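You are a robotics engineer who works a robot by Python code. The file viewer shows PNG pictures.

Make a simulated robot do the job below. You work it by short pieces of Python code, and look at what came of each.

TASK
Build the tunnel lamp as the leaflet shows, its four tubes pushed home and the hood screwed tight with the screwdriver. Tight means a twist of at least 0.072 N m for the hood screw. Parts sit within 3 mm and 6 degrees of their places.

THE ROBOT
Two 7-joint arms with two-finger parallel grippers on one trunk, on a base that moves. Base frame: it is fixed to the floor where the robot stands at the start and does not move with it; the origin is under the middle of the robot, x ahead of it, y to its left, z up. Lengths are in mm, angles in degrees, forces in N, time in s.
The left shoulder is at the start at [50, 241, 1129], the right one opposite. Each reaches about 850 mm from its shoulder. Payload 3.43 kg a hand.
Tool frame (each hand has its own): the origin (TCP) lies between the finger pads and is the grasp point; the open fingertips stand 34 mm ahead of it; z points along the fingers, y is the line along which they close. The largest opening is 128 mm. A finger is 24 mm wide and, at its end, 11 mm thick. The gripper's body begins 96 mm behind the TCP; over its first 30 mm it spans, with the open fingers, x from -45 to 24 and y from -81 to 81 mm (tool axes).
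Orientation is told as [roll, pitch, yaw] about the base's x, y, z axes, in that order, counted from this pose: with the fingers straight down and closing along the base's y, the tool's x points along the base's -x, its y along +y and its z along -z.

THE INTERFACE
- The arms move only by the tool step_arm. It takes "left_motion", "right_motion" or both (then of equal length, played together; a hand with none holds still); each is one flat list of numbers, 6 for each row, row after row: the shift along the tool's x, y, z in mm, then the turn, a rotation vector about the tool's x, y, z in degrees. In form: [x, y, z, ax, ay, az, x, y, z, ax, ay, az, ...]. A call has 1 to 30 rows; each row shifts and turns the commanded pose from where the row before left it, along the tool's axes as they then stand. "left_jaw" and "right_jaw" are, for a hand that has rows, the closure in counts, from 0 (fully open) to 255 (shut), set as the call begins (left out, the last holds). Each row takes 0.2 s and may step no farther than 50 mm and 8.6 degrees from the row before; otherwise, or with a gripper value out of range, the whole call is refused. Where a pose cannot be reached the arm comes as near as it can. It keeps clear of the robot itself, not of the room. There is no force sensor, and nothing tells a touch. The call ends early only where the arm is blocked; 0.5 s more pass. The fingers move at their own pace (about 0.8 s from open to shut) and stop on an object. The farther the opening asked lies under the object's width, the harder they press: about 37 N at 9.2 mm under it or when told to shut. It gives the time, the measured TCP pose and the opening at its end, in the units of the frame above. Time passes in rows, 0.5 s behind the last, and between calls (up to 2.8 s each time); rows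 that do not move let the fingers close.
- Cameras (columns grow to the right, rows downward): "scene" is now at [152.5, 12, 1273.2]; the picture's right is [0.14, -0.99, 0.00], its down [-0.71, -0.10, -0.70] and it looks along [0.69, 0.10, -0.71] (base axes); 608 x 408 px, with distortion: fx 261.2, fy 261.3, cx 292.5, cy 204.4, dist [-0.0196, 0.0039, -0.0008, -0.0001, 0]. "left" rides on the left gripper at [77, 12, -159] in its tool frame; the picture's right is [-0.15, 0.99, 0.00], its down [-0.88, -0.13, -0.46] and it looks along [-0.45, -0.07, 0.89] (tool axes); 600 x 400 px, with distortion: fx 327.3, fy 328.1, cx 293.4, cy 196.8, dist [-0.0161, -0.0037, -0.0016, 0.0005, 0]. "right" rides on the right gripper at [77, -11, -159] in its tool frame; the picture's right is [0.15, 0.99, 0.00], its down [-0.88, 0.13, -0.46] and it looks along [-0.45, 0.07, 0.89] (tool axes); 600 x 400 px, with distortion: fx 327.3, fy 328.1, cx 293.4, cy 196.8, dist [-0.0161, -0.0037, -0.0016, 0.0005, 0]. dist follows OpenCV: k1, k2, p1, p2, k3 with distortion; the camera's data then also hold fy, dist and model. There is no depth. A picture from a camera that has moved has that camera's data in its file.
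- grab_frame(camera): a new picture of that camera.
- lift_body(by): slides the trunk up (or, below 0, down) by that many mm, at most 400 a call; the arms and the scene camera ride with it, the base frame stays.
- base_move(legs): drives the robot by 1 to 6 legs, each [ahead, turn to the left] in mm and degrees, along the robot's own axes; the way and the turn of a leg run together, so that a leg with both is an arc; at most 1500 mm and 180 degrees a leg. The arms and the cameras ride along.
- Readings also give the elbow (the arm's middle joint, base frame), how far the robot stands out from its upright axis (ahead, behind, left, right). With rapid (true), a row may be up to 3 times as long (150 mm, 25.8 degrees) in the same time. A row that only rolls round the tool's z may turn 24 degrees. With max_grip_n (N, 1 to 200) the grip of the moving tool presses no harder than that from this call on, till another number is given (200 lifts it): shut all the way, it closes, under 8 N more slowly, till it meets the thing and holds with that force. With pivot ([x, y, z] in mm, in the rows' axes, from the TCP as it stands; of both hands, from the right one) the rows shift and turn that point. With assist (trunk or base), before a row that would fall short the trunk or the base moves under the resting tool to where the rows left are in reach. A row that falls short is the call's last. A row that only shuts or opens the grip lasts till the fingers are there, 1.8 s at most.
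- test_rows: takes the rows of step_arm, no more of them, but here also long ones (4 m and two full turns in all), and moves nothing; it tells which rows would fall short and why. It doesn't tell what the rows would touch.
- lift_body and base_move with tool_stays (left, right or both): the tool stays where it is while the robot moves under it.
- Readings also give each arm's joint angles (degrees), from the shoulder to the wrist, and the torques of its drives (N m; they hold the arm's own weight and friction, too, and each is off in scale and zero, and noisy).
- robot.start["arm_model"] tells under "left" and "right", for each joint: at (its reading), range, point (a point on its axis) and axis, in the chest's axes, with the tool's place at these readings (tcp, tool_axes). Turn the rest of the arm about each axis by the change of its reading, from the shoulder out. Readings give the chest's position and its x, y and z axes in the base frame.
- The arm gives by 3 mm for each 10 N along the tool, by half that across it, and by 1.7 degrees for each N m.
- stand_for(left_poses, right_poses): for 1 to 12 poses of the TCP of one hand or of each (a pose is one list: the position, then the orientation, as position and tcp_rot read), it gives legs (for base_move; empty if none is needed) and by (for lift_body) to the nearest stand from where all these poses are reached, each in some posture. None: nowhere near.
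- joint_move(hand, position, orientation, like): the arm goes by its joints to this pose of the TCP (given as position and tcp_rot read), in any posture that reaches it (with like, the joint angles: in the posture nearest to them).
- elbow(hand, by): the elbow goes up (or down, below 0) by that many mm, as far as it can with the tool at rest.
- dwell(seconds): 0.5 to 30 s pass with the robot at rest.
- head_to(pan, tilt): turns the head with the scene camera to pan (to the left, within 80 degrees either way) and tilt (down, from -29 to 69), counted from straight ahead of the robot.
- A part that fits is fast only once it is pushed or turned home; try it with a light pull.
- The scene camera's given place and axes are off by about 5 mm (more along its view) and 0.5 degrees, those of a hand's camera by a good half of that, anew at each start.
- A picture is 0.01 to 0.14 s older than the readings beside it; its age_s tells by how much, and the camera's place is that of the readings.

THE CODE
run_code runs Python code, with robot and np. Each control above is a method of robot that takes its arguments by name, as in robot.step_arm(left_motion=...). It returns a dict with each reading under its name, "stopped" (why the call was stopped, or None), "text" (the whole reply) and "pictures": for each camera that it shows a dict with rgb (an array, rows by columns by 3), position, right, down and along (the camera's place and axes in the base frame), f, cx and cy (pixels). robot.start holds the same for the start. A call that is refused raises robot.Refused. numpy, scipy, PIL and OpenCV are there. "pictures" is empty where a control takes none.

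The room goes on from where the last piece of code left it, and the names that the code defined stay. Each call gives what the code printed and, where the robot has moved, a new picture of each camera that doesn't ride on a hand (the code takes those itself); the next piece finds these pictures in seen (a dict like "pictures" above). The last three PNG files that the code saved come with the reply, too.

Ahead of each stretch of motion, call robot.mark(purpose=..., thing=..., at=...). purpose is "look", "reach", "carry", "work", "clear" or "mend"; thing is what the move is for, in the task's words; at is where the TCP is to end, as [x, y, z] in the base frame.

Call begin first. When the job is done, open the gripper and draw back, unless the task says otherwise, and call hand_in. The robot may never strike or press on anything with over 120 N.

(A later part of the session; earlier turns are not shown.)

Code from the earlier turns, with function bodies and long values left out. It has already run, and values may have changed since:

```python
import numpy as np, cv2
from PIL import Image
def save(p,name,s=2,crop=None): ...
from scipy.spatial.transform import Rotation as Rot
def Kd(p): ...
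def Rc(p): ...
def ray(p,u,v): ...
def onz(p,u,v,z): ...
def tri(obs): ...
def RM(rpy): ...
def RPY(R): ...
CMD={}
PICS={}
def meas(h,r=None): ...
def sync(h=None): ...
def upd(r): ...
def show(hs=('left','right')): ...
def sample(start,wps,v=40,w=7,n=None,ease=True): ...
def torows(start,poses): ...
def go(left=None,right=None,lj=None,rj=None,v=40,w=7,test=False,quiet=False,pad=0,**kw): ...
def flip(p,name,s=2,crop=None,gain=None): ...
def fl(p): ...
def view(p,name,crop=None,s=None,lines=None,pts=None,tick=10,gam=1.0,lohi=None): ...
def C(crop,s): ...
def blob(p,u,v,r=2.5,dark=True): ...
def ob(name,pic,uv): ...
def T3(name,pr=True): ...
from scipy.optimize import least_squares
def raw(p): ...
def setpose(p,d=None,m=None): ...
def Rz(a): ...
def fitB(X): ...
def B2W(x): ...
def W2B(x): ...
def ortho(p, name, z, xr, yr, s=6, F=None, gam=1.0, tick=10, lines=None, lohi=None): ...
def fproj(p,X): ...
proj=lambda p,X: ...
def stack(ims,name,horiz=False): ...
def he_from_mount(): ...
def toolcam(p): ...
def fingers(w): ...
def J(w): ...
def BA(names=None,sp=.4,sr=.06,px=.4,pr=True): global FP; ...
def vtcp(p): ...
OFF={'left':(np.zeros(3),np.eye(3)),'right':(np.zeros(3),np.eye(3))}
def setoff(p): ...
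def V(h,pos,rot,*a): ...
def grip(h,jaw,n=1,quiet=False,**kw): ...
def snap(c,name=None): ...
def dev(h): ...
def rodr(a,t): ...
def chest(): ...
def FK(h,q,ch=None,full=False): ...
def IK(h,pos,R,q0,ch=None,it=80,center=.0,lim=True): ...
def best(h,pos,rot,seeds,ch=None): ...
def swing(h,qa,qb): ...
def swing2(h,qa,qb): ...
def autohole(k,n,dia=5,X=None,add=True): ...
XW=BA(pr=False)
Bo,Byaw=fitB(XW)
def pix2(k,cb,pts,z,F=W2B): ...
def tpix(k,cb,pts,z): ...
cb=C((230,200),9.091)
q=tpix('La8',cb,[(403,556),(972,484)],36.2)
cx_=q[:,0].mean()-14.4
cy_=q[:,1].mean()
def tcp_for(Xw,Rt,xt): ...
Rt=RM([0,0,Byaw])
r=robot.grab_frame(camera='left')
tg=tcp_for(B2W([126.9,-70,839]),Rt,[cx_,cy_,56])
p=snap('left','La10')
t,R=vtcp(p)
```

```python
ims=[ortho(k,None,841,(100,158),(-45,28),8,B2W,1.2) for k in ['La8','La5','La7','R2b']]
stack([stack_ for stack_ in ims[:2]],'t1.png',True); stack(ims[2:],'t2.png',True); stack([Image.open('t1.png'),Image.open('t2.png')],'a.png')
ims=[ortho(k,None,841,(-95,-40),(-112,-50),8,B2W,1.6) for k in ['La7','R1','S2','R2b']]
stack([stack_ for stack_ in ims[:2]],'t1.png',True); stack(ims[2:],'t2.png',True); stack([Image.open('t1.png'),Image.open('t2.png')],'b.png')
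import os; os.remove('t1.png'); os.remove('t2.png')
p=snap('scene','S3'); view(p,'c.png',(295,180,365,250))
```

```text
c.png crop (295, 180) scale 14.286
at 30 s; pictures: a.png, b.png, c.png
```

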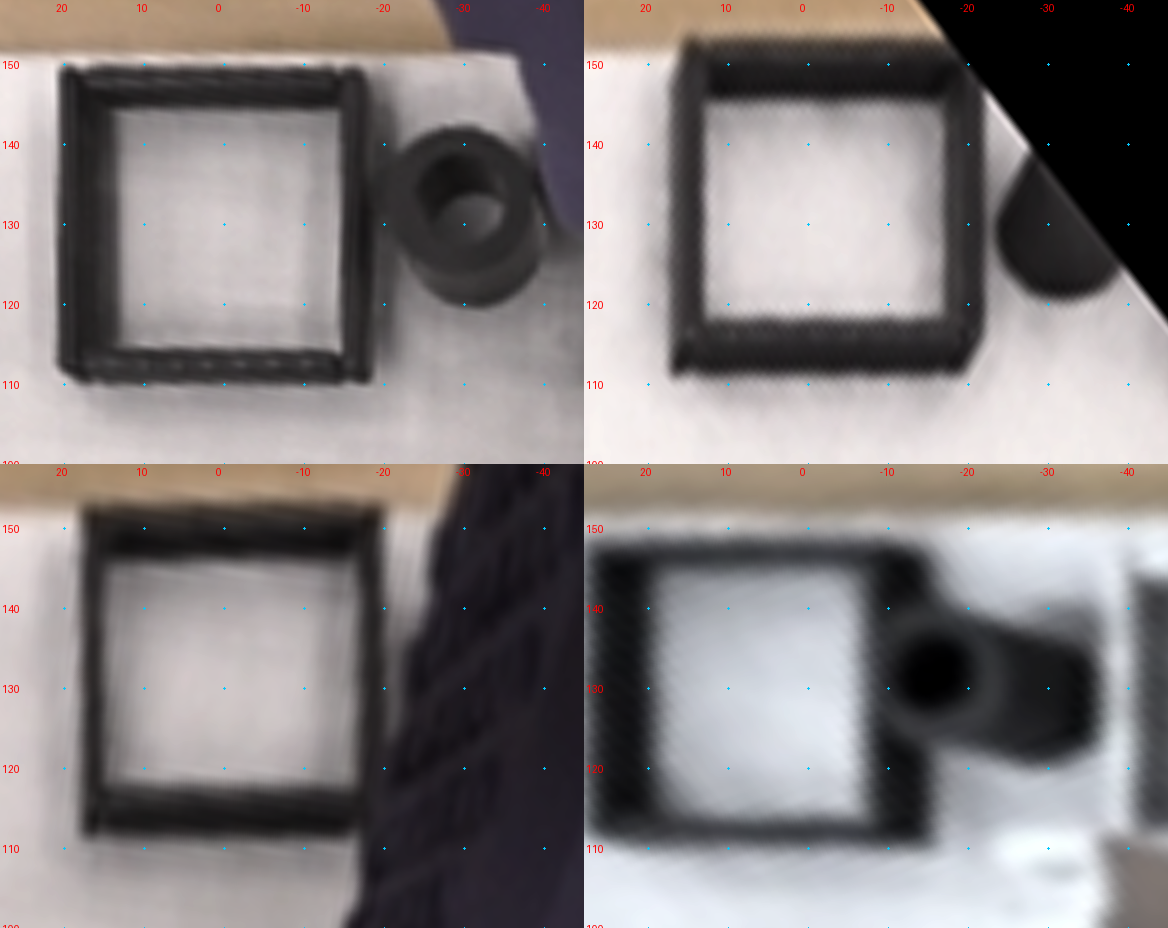

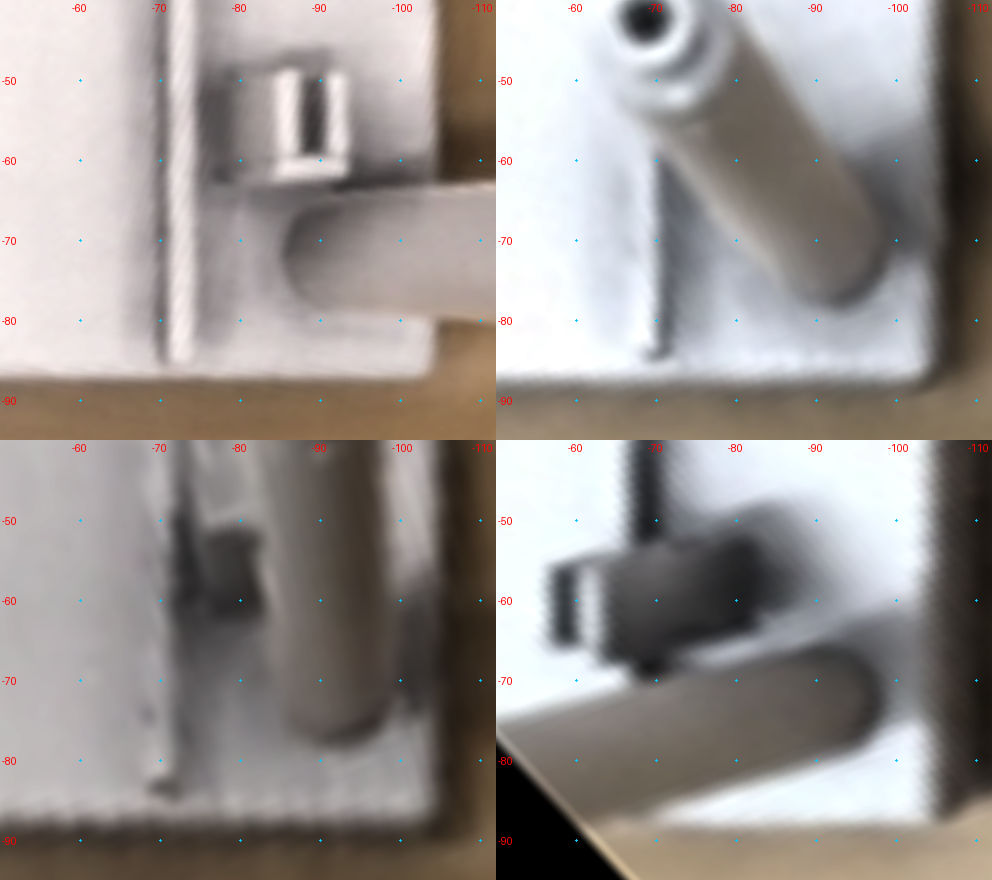

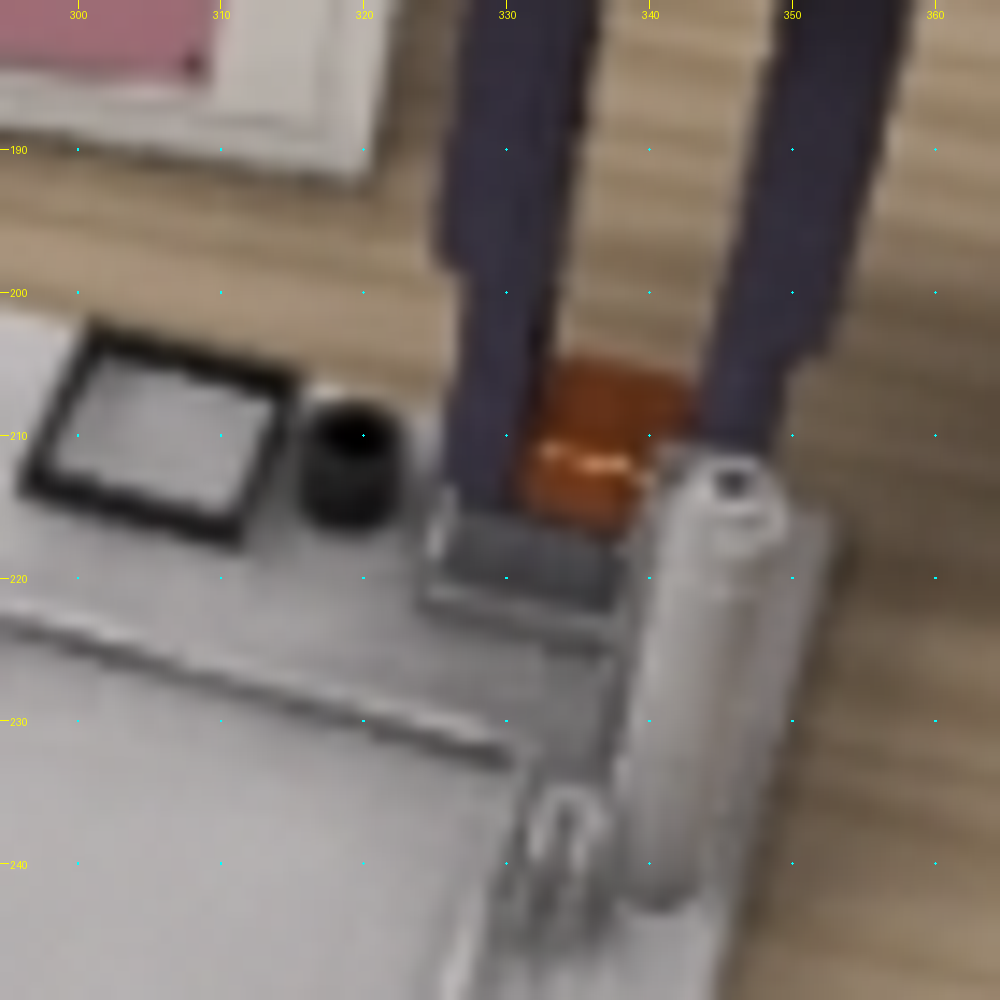

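```python
from scipy.ndimage import map_coordinates, gaussian_filter
from scipy.spatial import ConvexHull
def lin(p): return (p['rgb'].astype(float)/255)
def edgepts(p,seg,pol=0,rng=2.5,n=None,ch=None):
    # subpixel edge points along projected 3D segment; pol=+1: brighter on the right-hand normal
    if isinstance(p,str): p=PICS[p]
    g=lin(p); g=g.mean(2) if ch is None else g@np.array(ch,float)
    a,b=proj(p,seg); L_=np.linalg.norm(b-a); d=(b-a)/L_; nn=np.array([-d[1],d[0]])
    n=n or max(2,int(L_/3)); out=[]; s=np.arange(-rng-1,rng+1.01,.1)
    for t in (np.arange(n)+.5)/n:
        c=proj(p,np.array(seg[0])*(1-t)+np.array(seg[1])*t)[0]
        pr=np.mean([map_coordinates(g,[c[1]+k*d[1]+s*nn[1],c[0]+k*d[0]+s*nn[0]],order=1) for k in (-1,0,1)],0)
        gr=np.gradient(gaussian_filter(pr,5)); gr=gr*pol if pol else np.abs(gr)
        i=np.argmax(gr[10:-10])+10; w=np.clip(gr[i-9:i+10]-gr[i]*.5,0,None); 
        if w.sum()>0: out.append(c+nn*((w*s[i-9:i+10]).sum()/w.sum()))
    return np.array(out)
def linedist(p,seg,pts):
    if isinstance(p,str): p=PICS[p]
    # signed pixel distance of pts from the projected line (distortion-aware)
    K,d=Kd(p); n=cv2.undistortPoints(np.array(pts,float).reshape(-1,1,2),K,d)[:,0]
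    A,B=(np.array(seg,float)-p['position'])@Rc(p); l=np.cross(A,B); l/=np.hypot(l[0],l[1])
    return (n@l[:2]+l[2])*p['f']
def edgefit(fn,x0,sig,it=3,rng=(3,2,1.5),pr=True):
    # fn(x)-> list of (pic, seg, pol[,ch])
    x0=np.array(x0,float); x=x0.copy()
    for k in range(it):
        E=[edgepts(e[0],e[1],e[2],rng[min(k,len(rng)-1)],ch=e[3] if len(e)>3 else None) for e in fn(x)]
        def f(x): return np.concatenate([linedist(e[0],e[1],P_)/.3*min(1,np.sqrt(4/len(P_))) for e,P_ in zip(fn(x),E)]+[(x-x0)/np.array(sig)])
        s=least_squares(f,x,loss='soft_l1'); x=s.x
    if pr:
        print('fit',np.round(x,2).tolist(),'sd',np.round(np.sqrt(np.diag(np.linalg.inv(s.jac.T@s.jac))),2).tolist())
        print(' res',[round(float(np.median(linedist(e[0],e[1],P_))),1) for e,P_ in zip(fn(x),E)])
    return x
def fr(x):
    xf,xr,yl,yr,z0,xo=x; E=[]
    for k in ['La8','La9','La5','La7','S2']:
        E.append((k,B2W([[xf,12,z0],[xf,-12,z0]]),1))      # outer front foot
        E.append((k,B2W([[xr,10,z0],[xr,-10,z0]]),1))       # inner rear foot
    for k in ['La8','La9','R2b']:
        E.append((k,B2W([[118,yl,z0],[140,yl,z0]]),1))      # inner left foot
        E.append((k,B2W([[135 if k=='R2b' else 122,yr,z0],[113,yr,z0]]),-1) if k!='R2b' else (k,B2W([[117,yr,z0],[111,yr,z0]]),-1))
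    return E
x=edgefit(fr,[109.7,143.7,14,-18,843,0],[3,3,3,3,5,1])
def chk(x): 
    return [(toolcam(k),[[13.7,15,x[0]],[13.7,-15,x[0]]],1) for k in ['La7','La5']]
edgefit(chk,[55],[5])
view(toolcam('La7'),'a.png',(260,235,350,285),lines=[np.array([[13.7,19.7,36.2],[13.7,19.7,55],[13.7,-19.3,55],[13.7,-19.3,36.2],[13.7,19.7,36.2]])])
```

```text
fit [109.23, 143.2, 12.15, -18.95, 844.32, 0.0] sd [0.13, 0.17, 0.13, 0.11, 0.31, 1.0]
 res [0.0, 0.2, -0.2, -0.2, 0.3, 0.3, -0.1, -0.3, 0.3, 0.2, 0.1, -0.2, 0.0, 0.1, -1.5, 0.2]
fit [58.68] sd [0.27]
 res [-0.0, -0.0]
a.png crop (260, 235) scale 15.556
at 30 s; pictures: a.png
```

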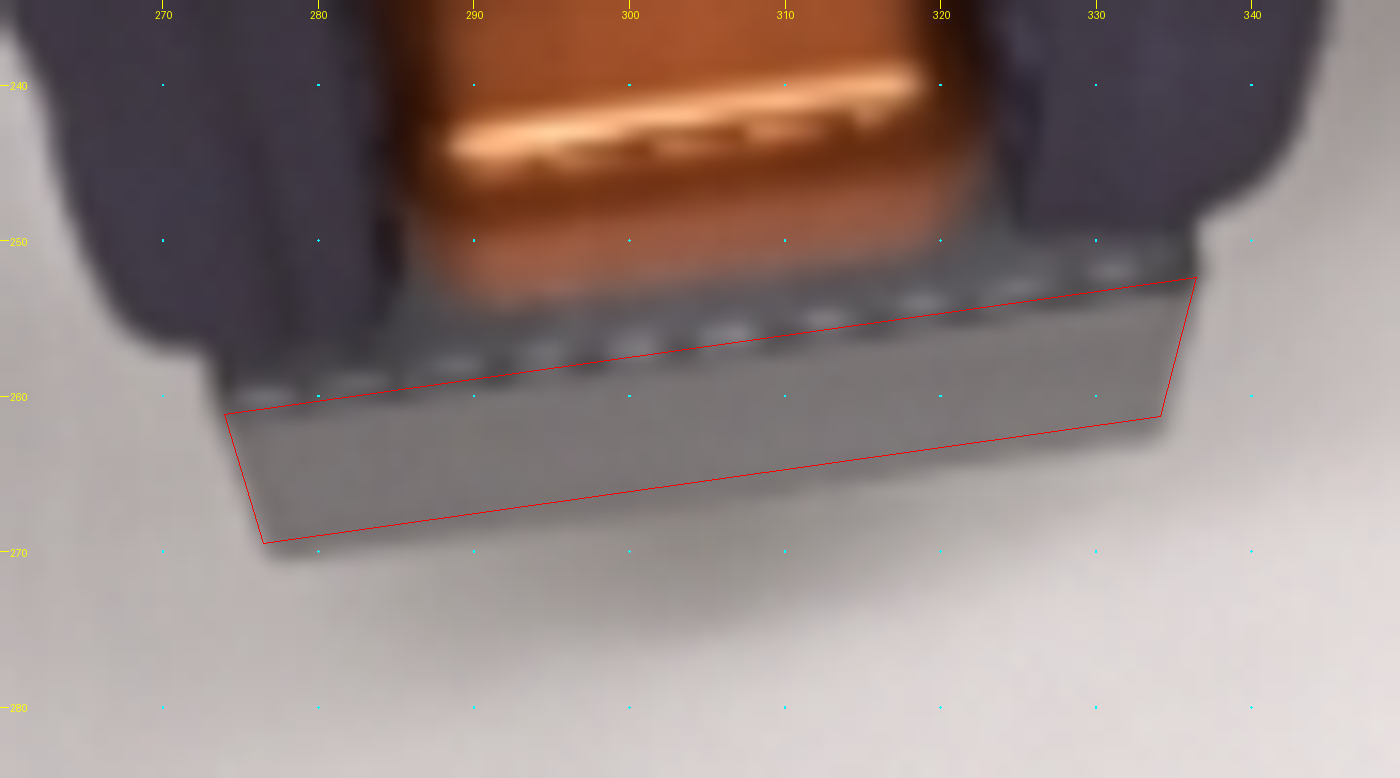

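```python
def onx(p,u,v,x):
    o,r=ray(p,u,v); return o+r*(x-o[0])/r[0]
q=toolcam('La8'); cb=C((130,130),4)
for uv in [(830,478),(857,440),(880,358),(922,349),(960,240),(1000,140),(1046,10)]:
    print([np.round(onx(q,*cb(*uv),x)-[0,-11.8,0],1).tolist() for x in (12,8,4)])
stack([ortho(k,None,859.8,(555,665),(535,600),8) for k in ['L1','La6']],'a.png',True)
for n in ['c1b','c1top','shaft','tim1','tim3','timb1','timb2']: print(n,XW[n])
```

```text
[[12.0, -8.2, 35.2], [8.0, -10.0, 47.6], [4.0, -11.8, 59.9]]
[[12.0, -10.8, 19.6], [8.0, -12.8, 30.9], [4.0, -14.8, 42.2]]
[[12.0, -10.7, -9.4], [8.0, -12.7, 0.1], [4.0, -14.7, 9.5]]
[[12.0, -16.0, -10.5], [8.0, -18.2, -1.1], [4.0, -20.5, 8.3]]
[[12.0, -15.9, -38.3], [8.0, -18.2, -30.6], [4.0, -20.5, -22.9]]
[[12.0, -16.4, -57.1], [8.0, -18.8, -50.7], [4.0, -21.1, -44.2]]
[[12.0, -16.4, -75.9], [8.0, -18.7, -70.6], [4.0, -21.1, -65.3]]
c1b [605.8 555.6 857. ]
c1top [583.4 565.6 870.7]
shaft [638.5 566.7 932.6]
tim1 [621.6 556.7 883.7]
tim3 [629.2 584.3 885.1]
timb1 [620.6 554.7 839.5]
timb2 [646.9 546.4 842.4]
at 30 s; pictures: a.png
```

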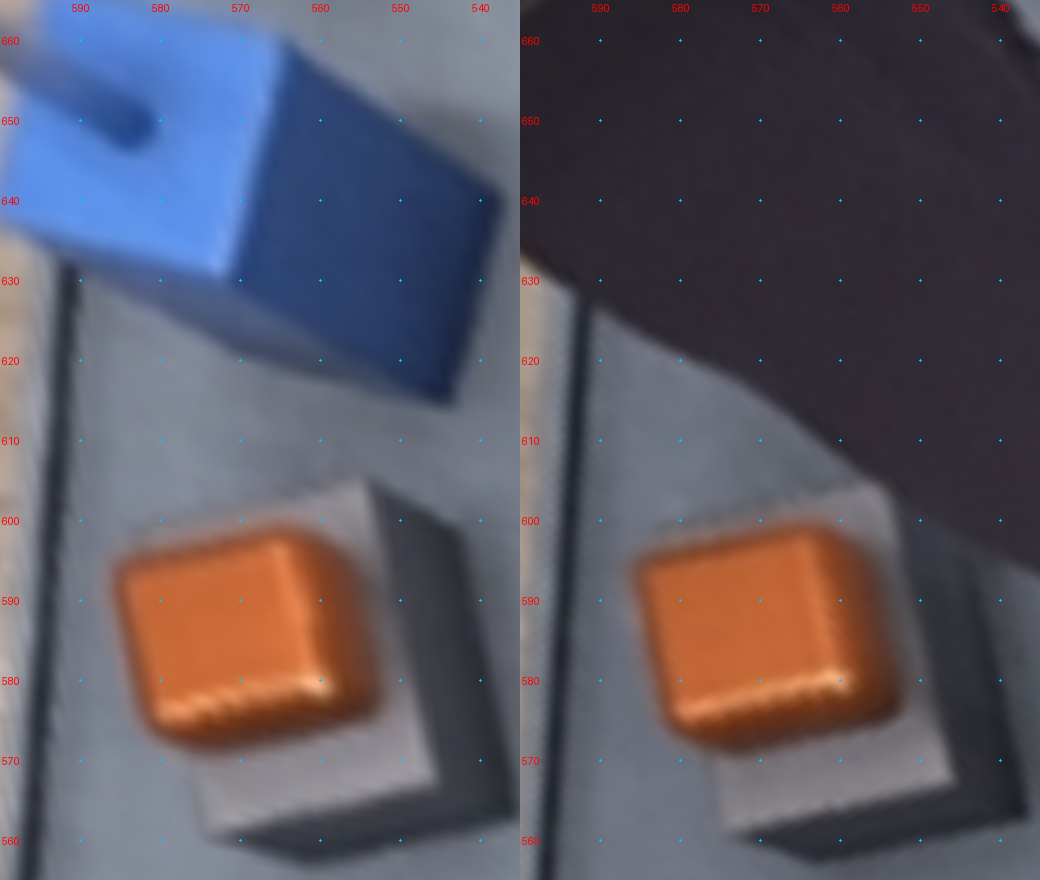

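```python
def rel(h,d,R=None): return (CMD[h][0]+np.array(d,float),CMD[h][1] if R is None else R)
robot.mark(purpose='clear',thing='first choke',at=[742,-28,985])
go(left=[rel('left',[-1,0,4.5])],lj=J(36),pad=1,quiet=True)
OFF['left']=(np.zeros(3),np.eye(3))
robot.mark(purpose='reach',thing='second choke',at=[583,564,896])
W=dict(left=[rel('left',[0,0,45]),([720,20,990],[0,0,0]),([590,500,990],[0,0,92]),([583,564,960],[0,0,102.8]),([583,564,914],[0,0,102.8],25)])
go(**W,test=True); go(**W,v=45)
p=snap('left','Lb1'); setoff(p); view(p,'a.png',(100,120,500,400))
view(snap('scene','S4'),'b.png',(245,180,365,250))
```

```text
22 every row is in reach
left pos [586.7 564.1 912.7] rot [ -0.1   0.  102.4] w 36.4 | meas-cmd [ 3.7  0.1 -1.3] [ 0.  -0.1 -0.4] 
   q [88.2, 86.7, -84.7, 88.2, -90.2, 93.3, -76.2] tau [6.15, 1.21, 6.53, 0.59, 0.0, 0.0, 0.05]
t 35.2 stopped None chest [199.4, -0.4, 1129.8]
vis [586.1 563.1 912.9] [-0.18, -0.06, 102.3] cmd-vis [-3.1  0.9  1.1] [-0.1, 0.16, 0.5]
a.png crop (100, 120) scale 3.5
b.png crop (245, 180) scale 11.667
at 35 s; pictures: scene, a.png, b.png
```

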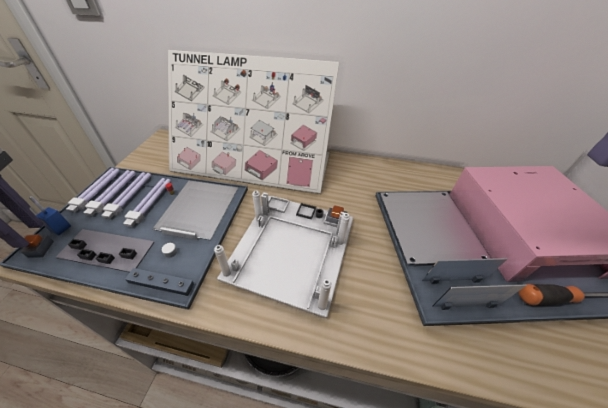

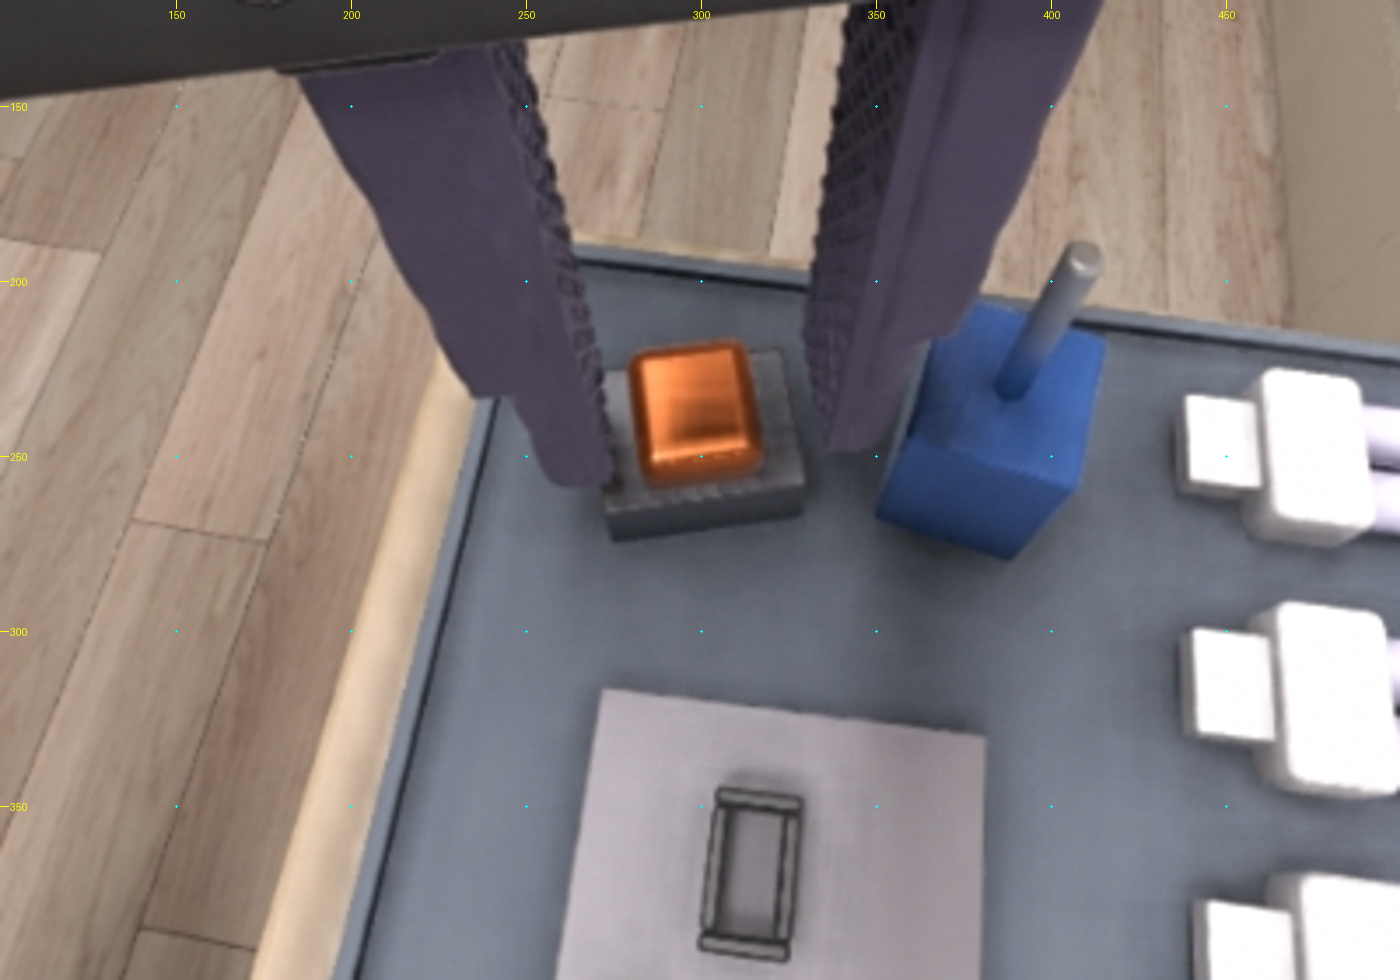

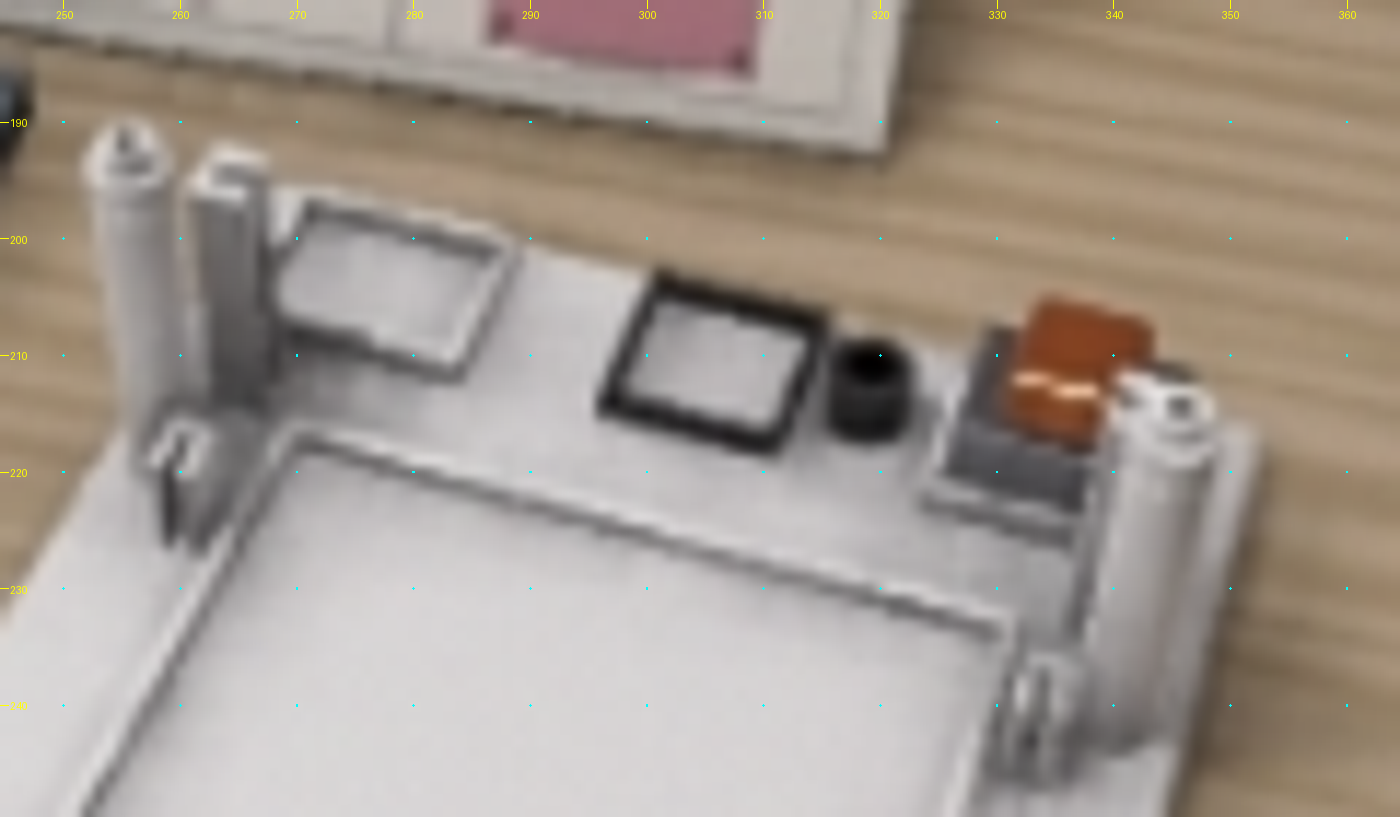

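```python
cb=C((100,120),3.5); I=lambda x:x
for n,uv in [('shaft',(1085,257)),('tim1',(906,443)),('timb1',(877,513)),('timb2',(1008,561)),('wFL',(603,688)),('wBL',(987,736))]: ob(n,'Lb1',cb(*uv)); T3(n)
ob('tim2','Lb1',cb(1076,485)); ob('tim2','L1',C((55,225),6.5)(312,187)); T3('tim2')
q=pix2('Lb1',cb,[(604,510),(805,485),(784,349)],859.8,I); c=(q[0]+q[2])/2; yw=np.degrees(np.arctan2(*(q[1]-q[0])[1::-1])); print(q,c,yw)
view(snap('left','Lb1b'),'b.png',(250,200,350,290))
if np.linalg.norm(c[:2]-[583,564])<3:
    go(left=[V('left',[c[0]+.5,c[1],896.5],[0,0,102.8])],v=8)
    if abs(dev('left')[2])<4: grip('left',255)
p=snap('left','Lb2'); setoff(p); view(p,'a.png',(230,190,380,300))
```

```text
shaft [638.7 567.3 932.3] {'L1': (-0.2, -0.1), 'S2': (-0.1, 0.1), 'Lb1': (0.3, 0.7)}
tim1 [621.  556.3 884. ] {'L1': (0.0, 0.6), 'S2': (0.1, -0.2), 'Lb1': (0.7, -0.0)}
timb1 [621.4 556.7 837.6] {'L1': (-0.6, -0.0), 'S2': (0.0, 0.1), 'Lb1': (0.2, 0.9)}
timb2 [647.6 547.9 841. ] {'L1': (-0.4, -0.1), 'S2': (-0.0, 0.2), 'Lb1': (0.2, 0.7)}
wFL [568.8 518.3 839.2] {'L1': (0.1, 0.1), 'S2': (-0.3, 0.1), 'Lb1': (0.6, 0.3)}
wBL [642.  514.4 841.1] {'L1': (-0.4, -0.2), 'S2': (0.1, 0.1), 'Lb1': (-0.2, 0.5)}
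tim2 [650.6 551.3 881.9] {'Lb1': (1.0, 0.4), 'L1': (-0.2, 0.4)}
[[567.  547.7 859.8]
 [604.8 555.3 859.8]
 [599.5 583.4 859.8]] [583.2 565.5 859.8] 11.368079870272568
b.png crop (250, 200) scale 11.111
left pos [581.  567.  896.1] rot [ -0.1   0.1 102.9] w 36.4 | meas-cmd [ 0.4  0.6 -1.5] [ 0.  -0.3 -0.4] 
   q [86.4, 87.8, -85.8, 88.5, -90.1, 90.5, -76.4] tau [5.62, 1.56, 6.41, 0.57, -0.01, -0.03, 0.08]
t 36.3 stopped None chest [199.4, -0.3, 1129.8]
left width 23.1 None t 37.0
vis [581.7 565.8 896.7] [0.44, -0.04, 102.92] cmd-vis [-1.1  0.6  0.9] [-0.04, -0.28, 0.38]
a.png crop (230, 190) scale 9.091
at 37 s; pictures: scene, b.png, a.png
```

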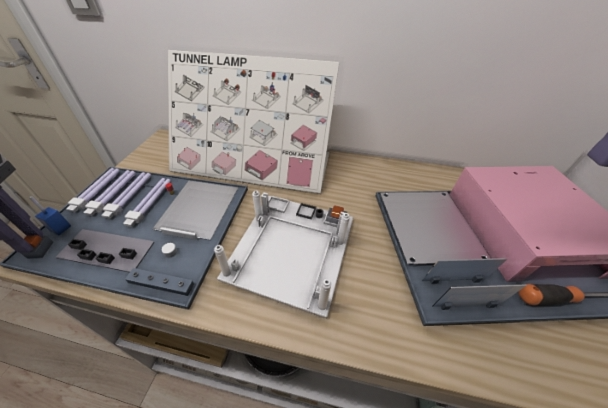

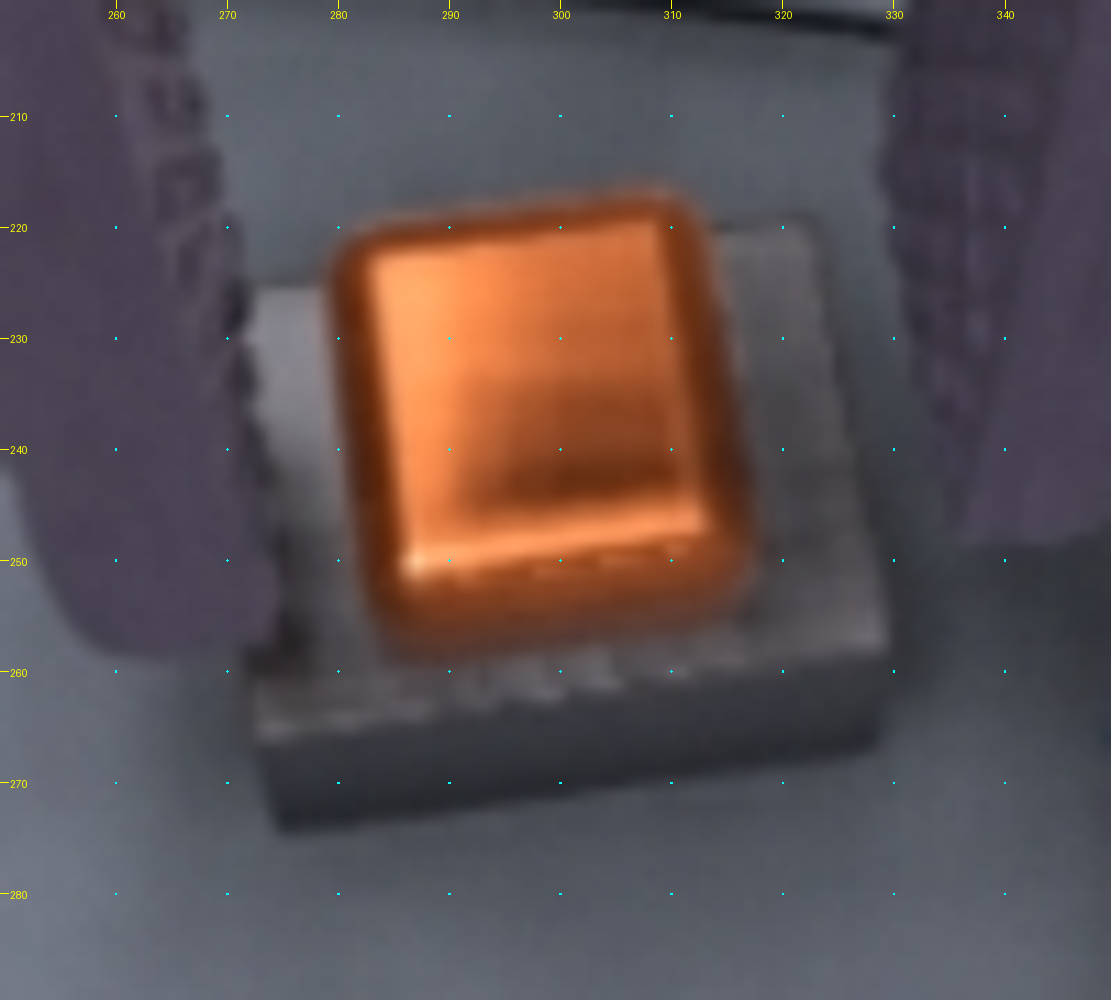

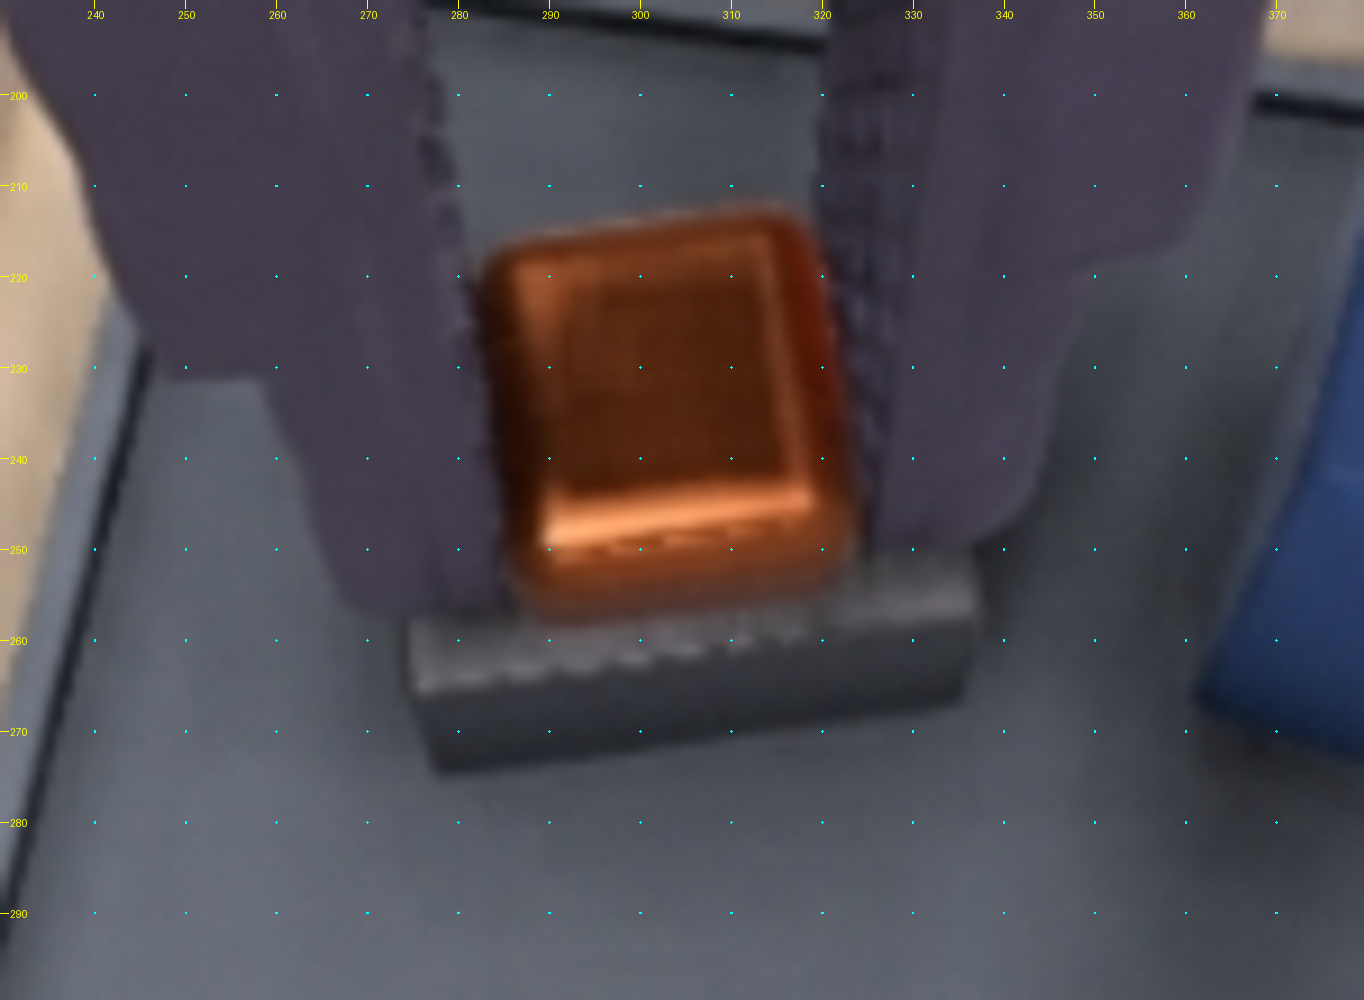

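```python
cb=C((230,190),9.091)
q=tpix('Lb2',cb,[(415,696),(980,620)],36.9); cx_=q[:,0].mean()-14.4; cy_=q[:,1].mean(); print(q,cx_,cy_)
BIAS={'left':np.array([-.6,.7,0]),'right':np.zeros(3)}
def relax(h,k=.5): OFF[h]=(k*OFF[h][0]+(1-k)*BIAS[h],Rot.from_rotvec(k*Rot.from_matrix(OFF[h][1]).as_rotvec()).as_matrix())
relax('left',0)
Rt=RM([0,0,Byaw]); xt=[cx_,cy_,57.5]; tg=tcp_for(B2W([125.5,70,857]),Rt,xt)
robot.mark(purpose='carry',thing='second choke',at=list(tg-[0,0,14]))
W=dict(left=[rel('left',[0,0,50]),([590,530,1000],[0,0,95]),([750,150,1000],[0,0,0]),V('left',tg+[2,0,70],Rt),V('left',tg+[0,0,12],Rt,25),V('left',tg,Rt,6)])
go(**W,test=True); go(**W,v=45)
p=snap('left','Lb3'); setoff(p); t,R=vtcp(p); print('bottom centre in B',W2B(t+R@xt),autohole('Lb3','pBL',add=False))
view(p,'a.png',(170,170,470,380),gam=1.4)
ortho('Lb3','b.png',850,(85,160),(-45,105),9,B2W,1.4)
```

```text
[[ 16.7  19.3  36.9]
 [ 17.  -19.3  36.9]] 2.4265923641632643 -0.008133437335683169
24 every row is in reach
left pos [773.9 107.7 912.8] rot [  0.1   0.1 -12.2] w 23.1 | meas-cmd [ 0.4 -1.1 -1.7] [ 0.1  0.1 -0.4] 
   q [90.2, 16.1, -86.1, 62.3, -91.7, 93.7, -146.1] tau [14.78, 0.7, 6.23, 0.64, -0.09, -0.03, 0.09]
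t 42.3 stopped None chest [198.7, 0.8, 1128.9]
vis [775.2 107.8 912.3] [0.08, 0.13, -12.07] cmd-vis [-1.7  0.9  2.2] [-0.11, -0.11, 0.31]
bottom centre in B [126.5  70.1 854.8] [ 0.5 -0.8]
a.png crop (170, 170) scale 4.667
at 42 s; pictures: scene, a.png, b.png
```

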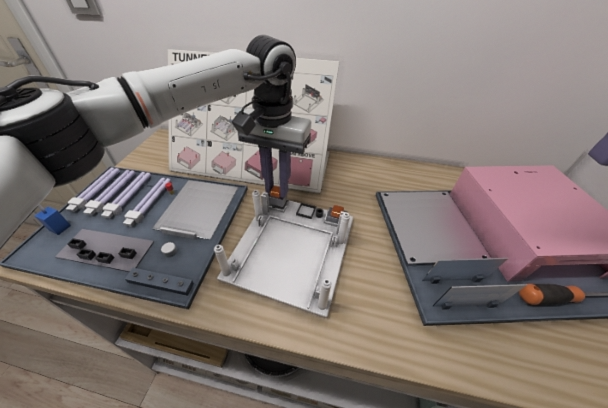

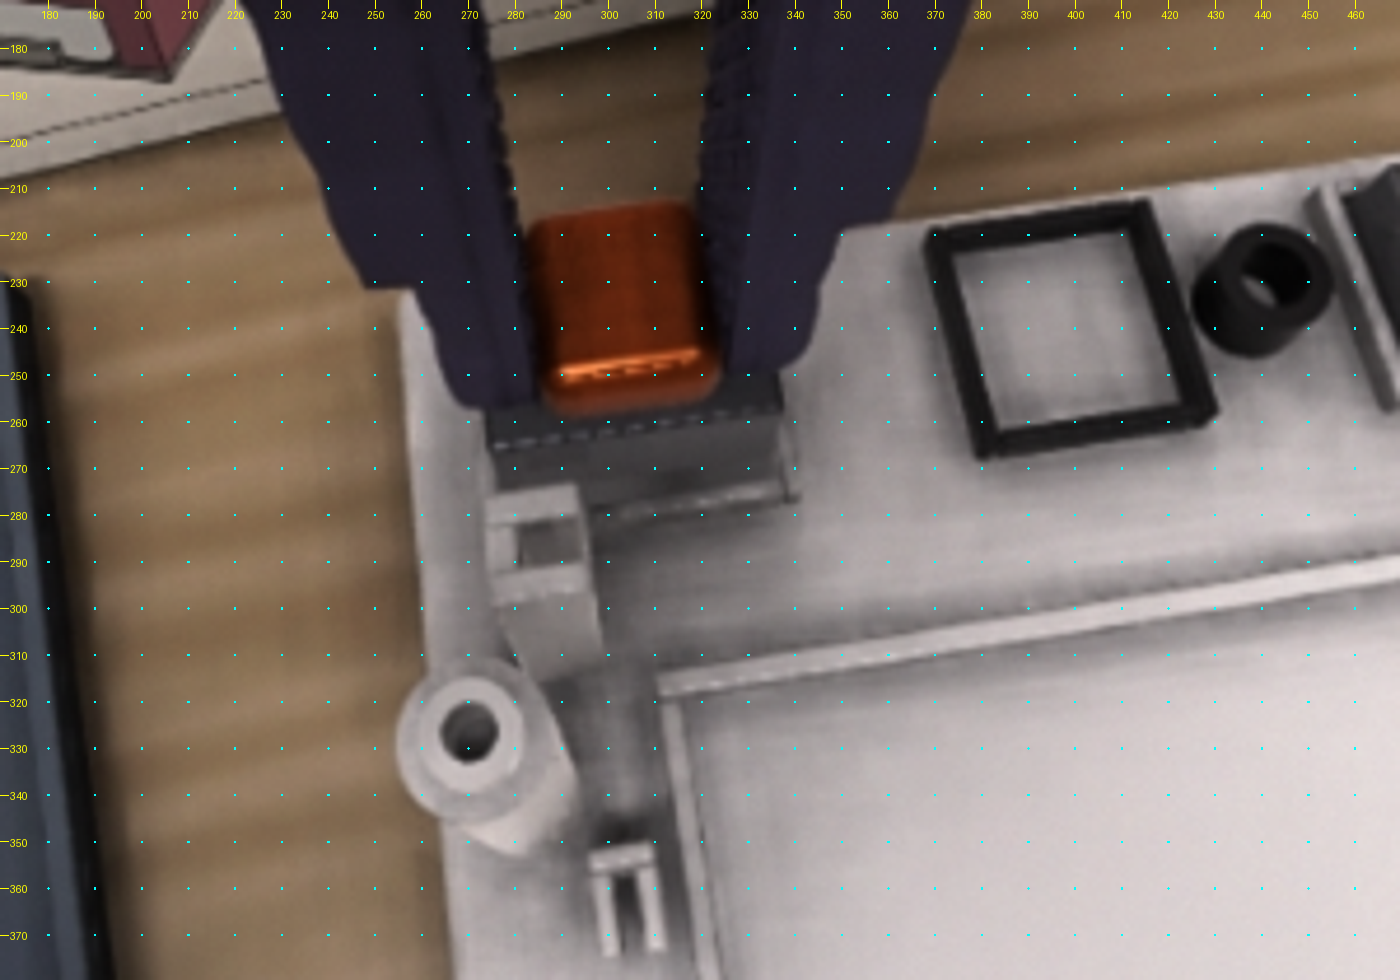

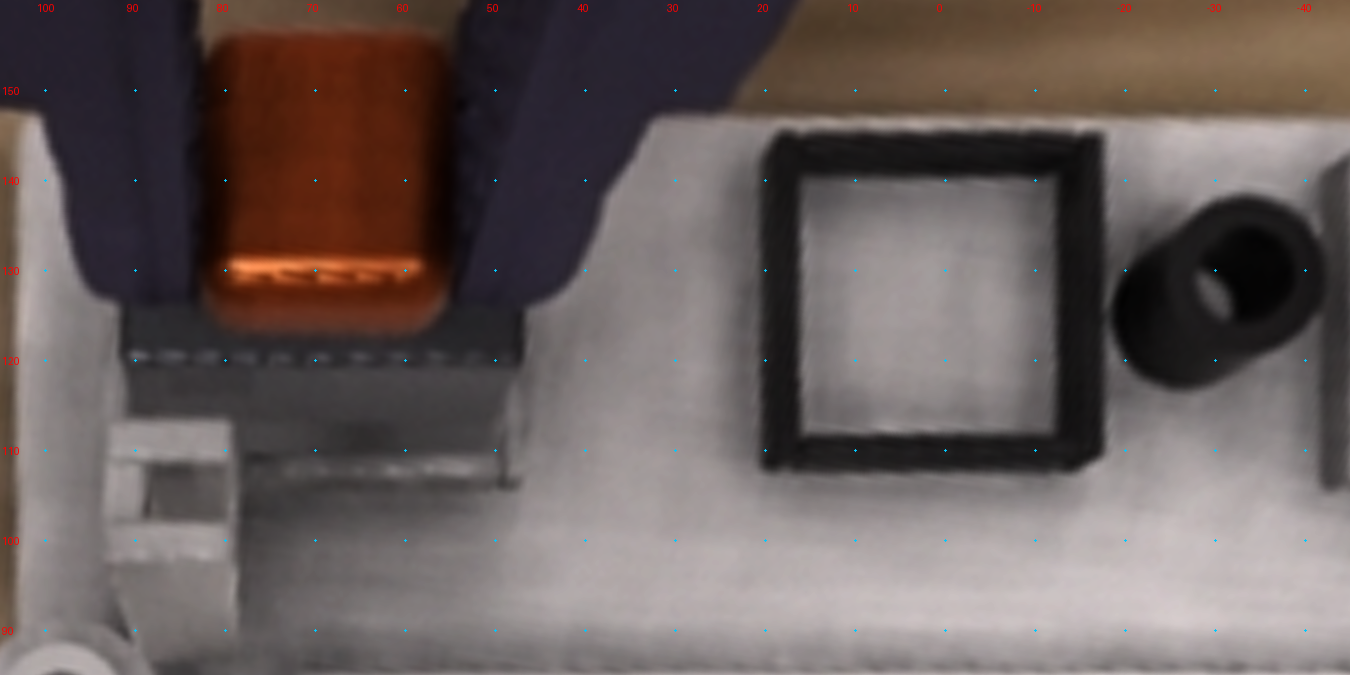

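```python
relax('left',.6)
tg=tcp_for(B2W([126,70,841]),Rt,xt)
go(left=[V('left',tg,Rt)],v=4)
p=snap('left','Lb4'); setoff(p); t,R=vtcp(p); print('bottom centre in B',W2B(t+R@xt),autohole('Lb4','pBL',add=False))
view(p,'a.png',(220,190,400,330),gam=1.)
print(autohole('Lb3','pBL'))
XW=BA(pr=False); Bo,Byaw=fitB(XW)
stack([ortho(k,None,884.5,(605,675),(535,600),8) for k in ['L1','Lb1']],'b.png',True)
```

```text
left pos [773.2 108.1 909.5] rot [  0.3  -0.4 -11.7] w 23.1 | meas-cmd [-0.2 -0.7  9.7] [ 0.3 -0.4 -0.1] 
   q [89.7, 16.5, -86.3, 63.2, -92.3, 93.0, -145.2] tau [7.45, -0.58, 2.25, 0.57, 0.37, -0.21, 0.2]
t 43.5 stopped None chest [196.9, -0.5, 1129.7]
vis [773.2 107.4 909. ] [0.31, -0.27, -11.66] cmd-vis [ 0.1  1.5 -9.2] [-0.32, 0.26, 0.08]
bottom centre in B [125.   69.4 851.5] [ 1.7 -2. ]
a.png crop (220, 190) scale 7.143
[ 0.5 -0.8]
B [634.6  65.6 924.5] -11.78 143.51865900010085 183.74378840773778
at 44 s; pictures: scene, a.png, b.png
```

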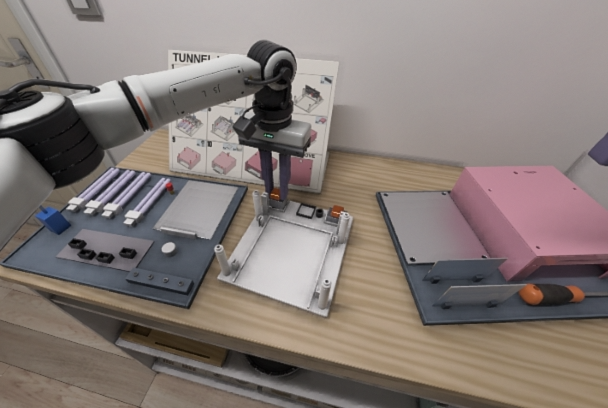

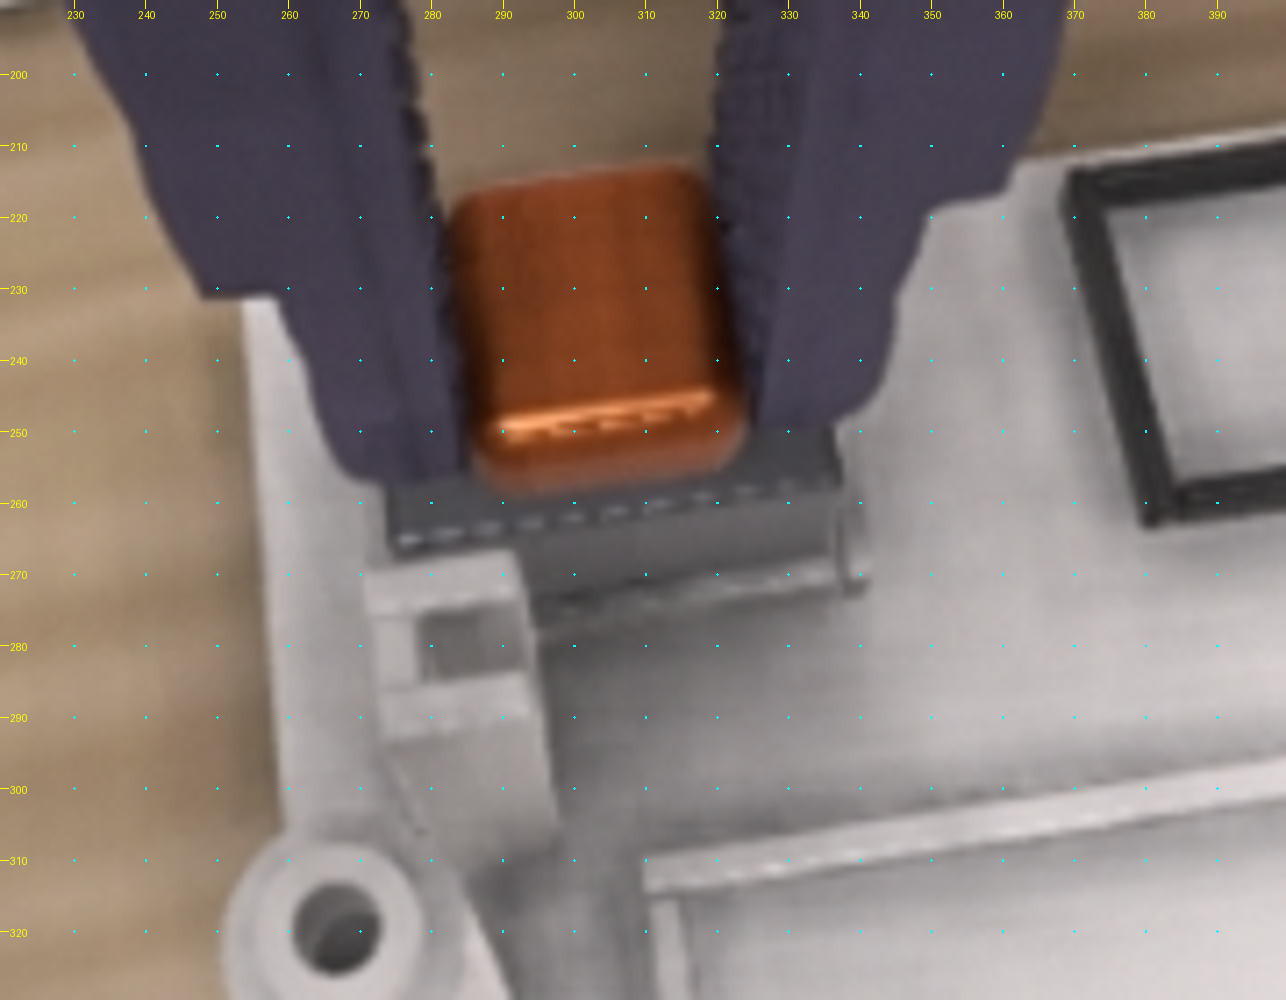

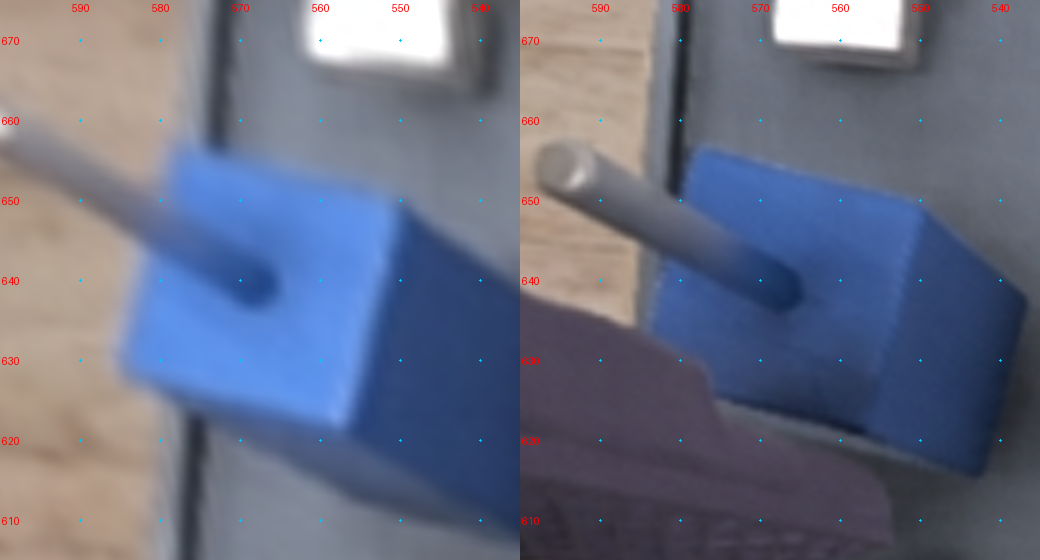

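```python
def box(c,sz,R=np.eye(3)):
    s=np.array(sz)/2; sg=np.array([[1,1],[1,-1],[-1,-1],[-1,1],[1,1]])
    top=np.c_[sg*s[:2],np.full(5,s[2])]; bot=np.c_[sg*s[:2],np.full(5,-s[2])]
    return [a@np.array(R).T+c for a in [top,bot]+[np.array([top[i],bot[i]]) for i in range(4)]]
ims=[]
for k in ['Lb3','Lb4']:
    ims.append(view(k,None,(285,245,350,290),10,gam=.8,lohi=(30,200)))
stack(ims,'a.png',True)
ims=[ortho(k,None,851.5,(98,150),(35,100),9,B2W,1.3) for k in ['La8','La5','Lb3','S2']]
def grid(ims,name,nc=2):
    w=max(i.width for i in ims);h=max(i.height for i in ims); nr=-(-len(ims)//nc); o=Image.new('RGB',(w*nc,h*nr))
    for j,i in enumerate(ims): o.paste(i,((j%nc)*w,(j//nc)*h))
    o.save(name)
grid(ims,'b.png')
view(snap('scene','S5'),'c.png',(250,180,320,230))
```

```text
c.png crop (250, 180) scale 20.0
at 44 s; pictures: a.png, b.png, c.png
```

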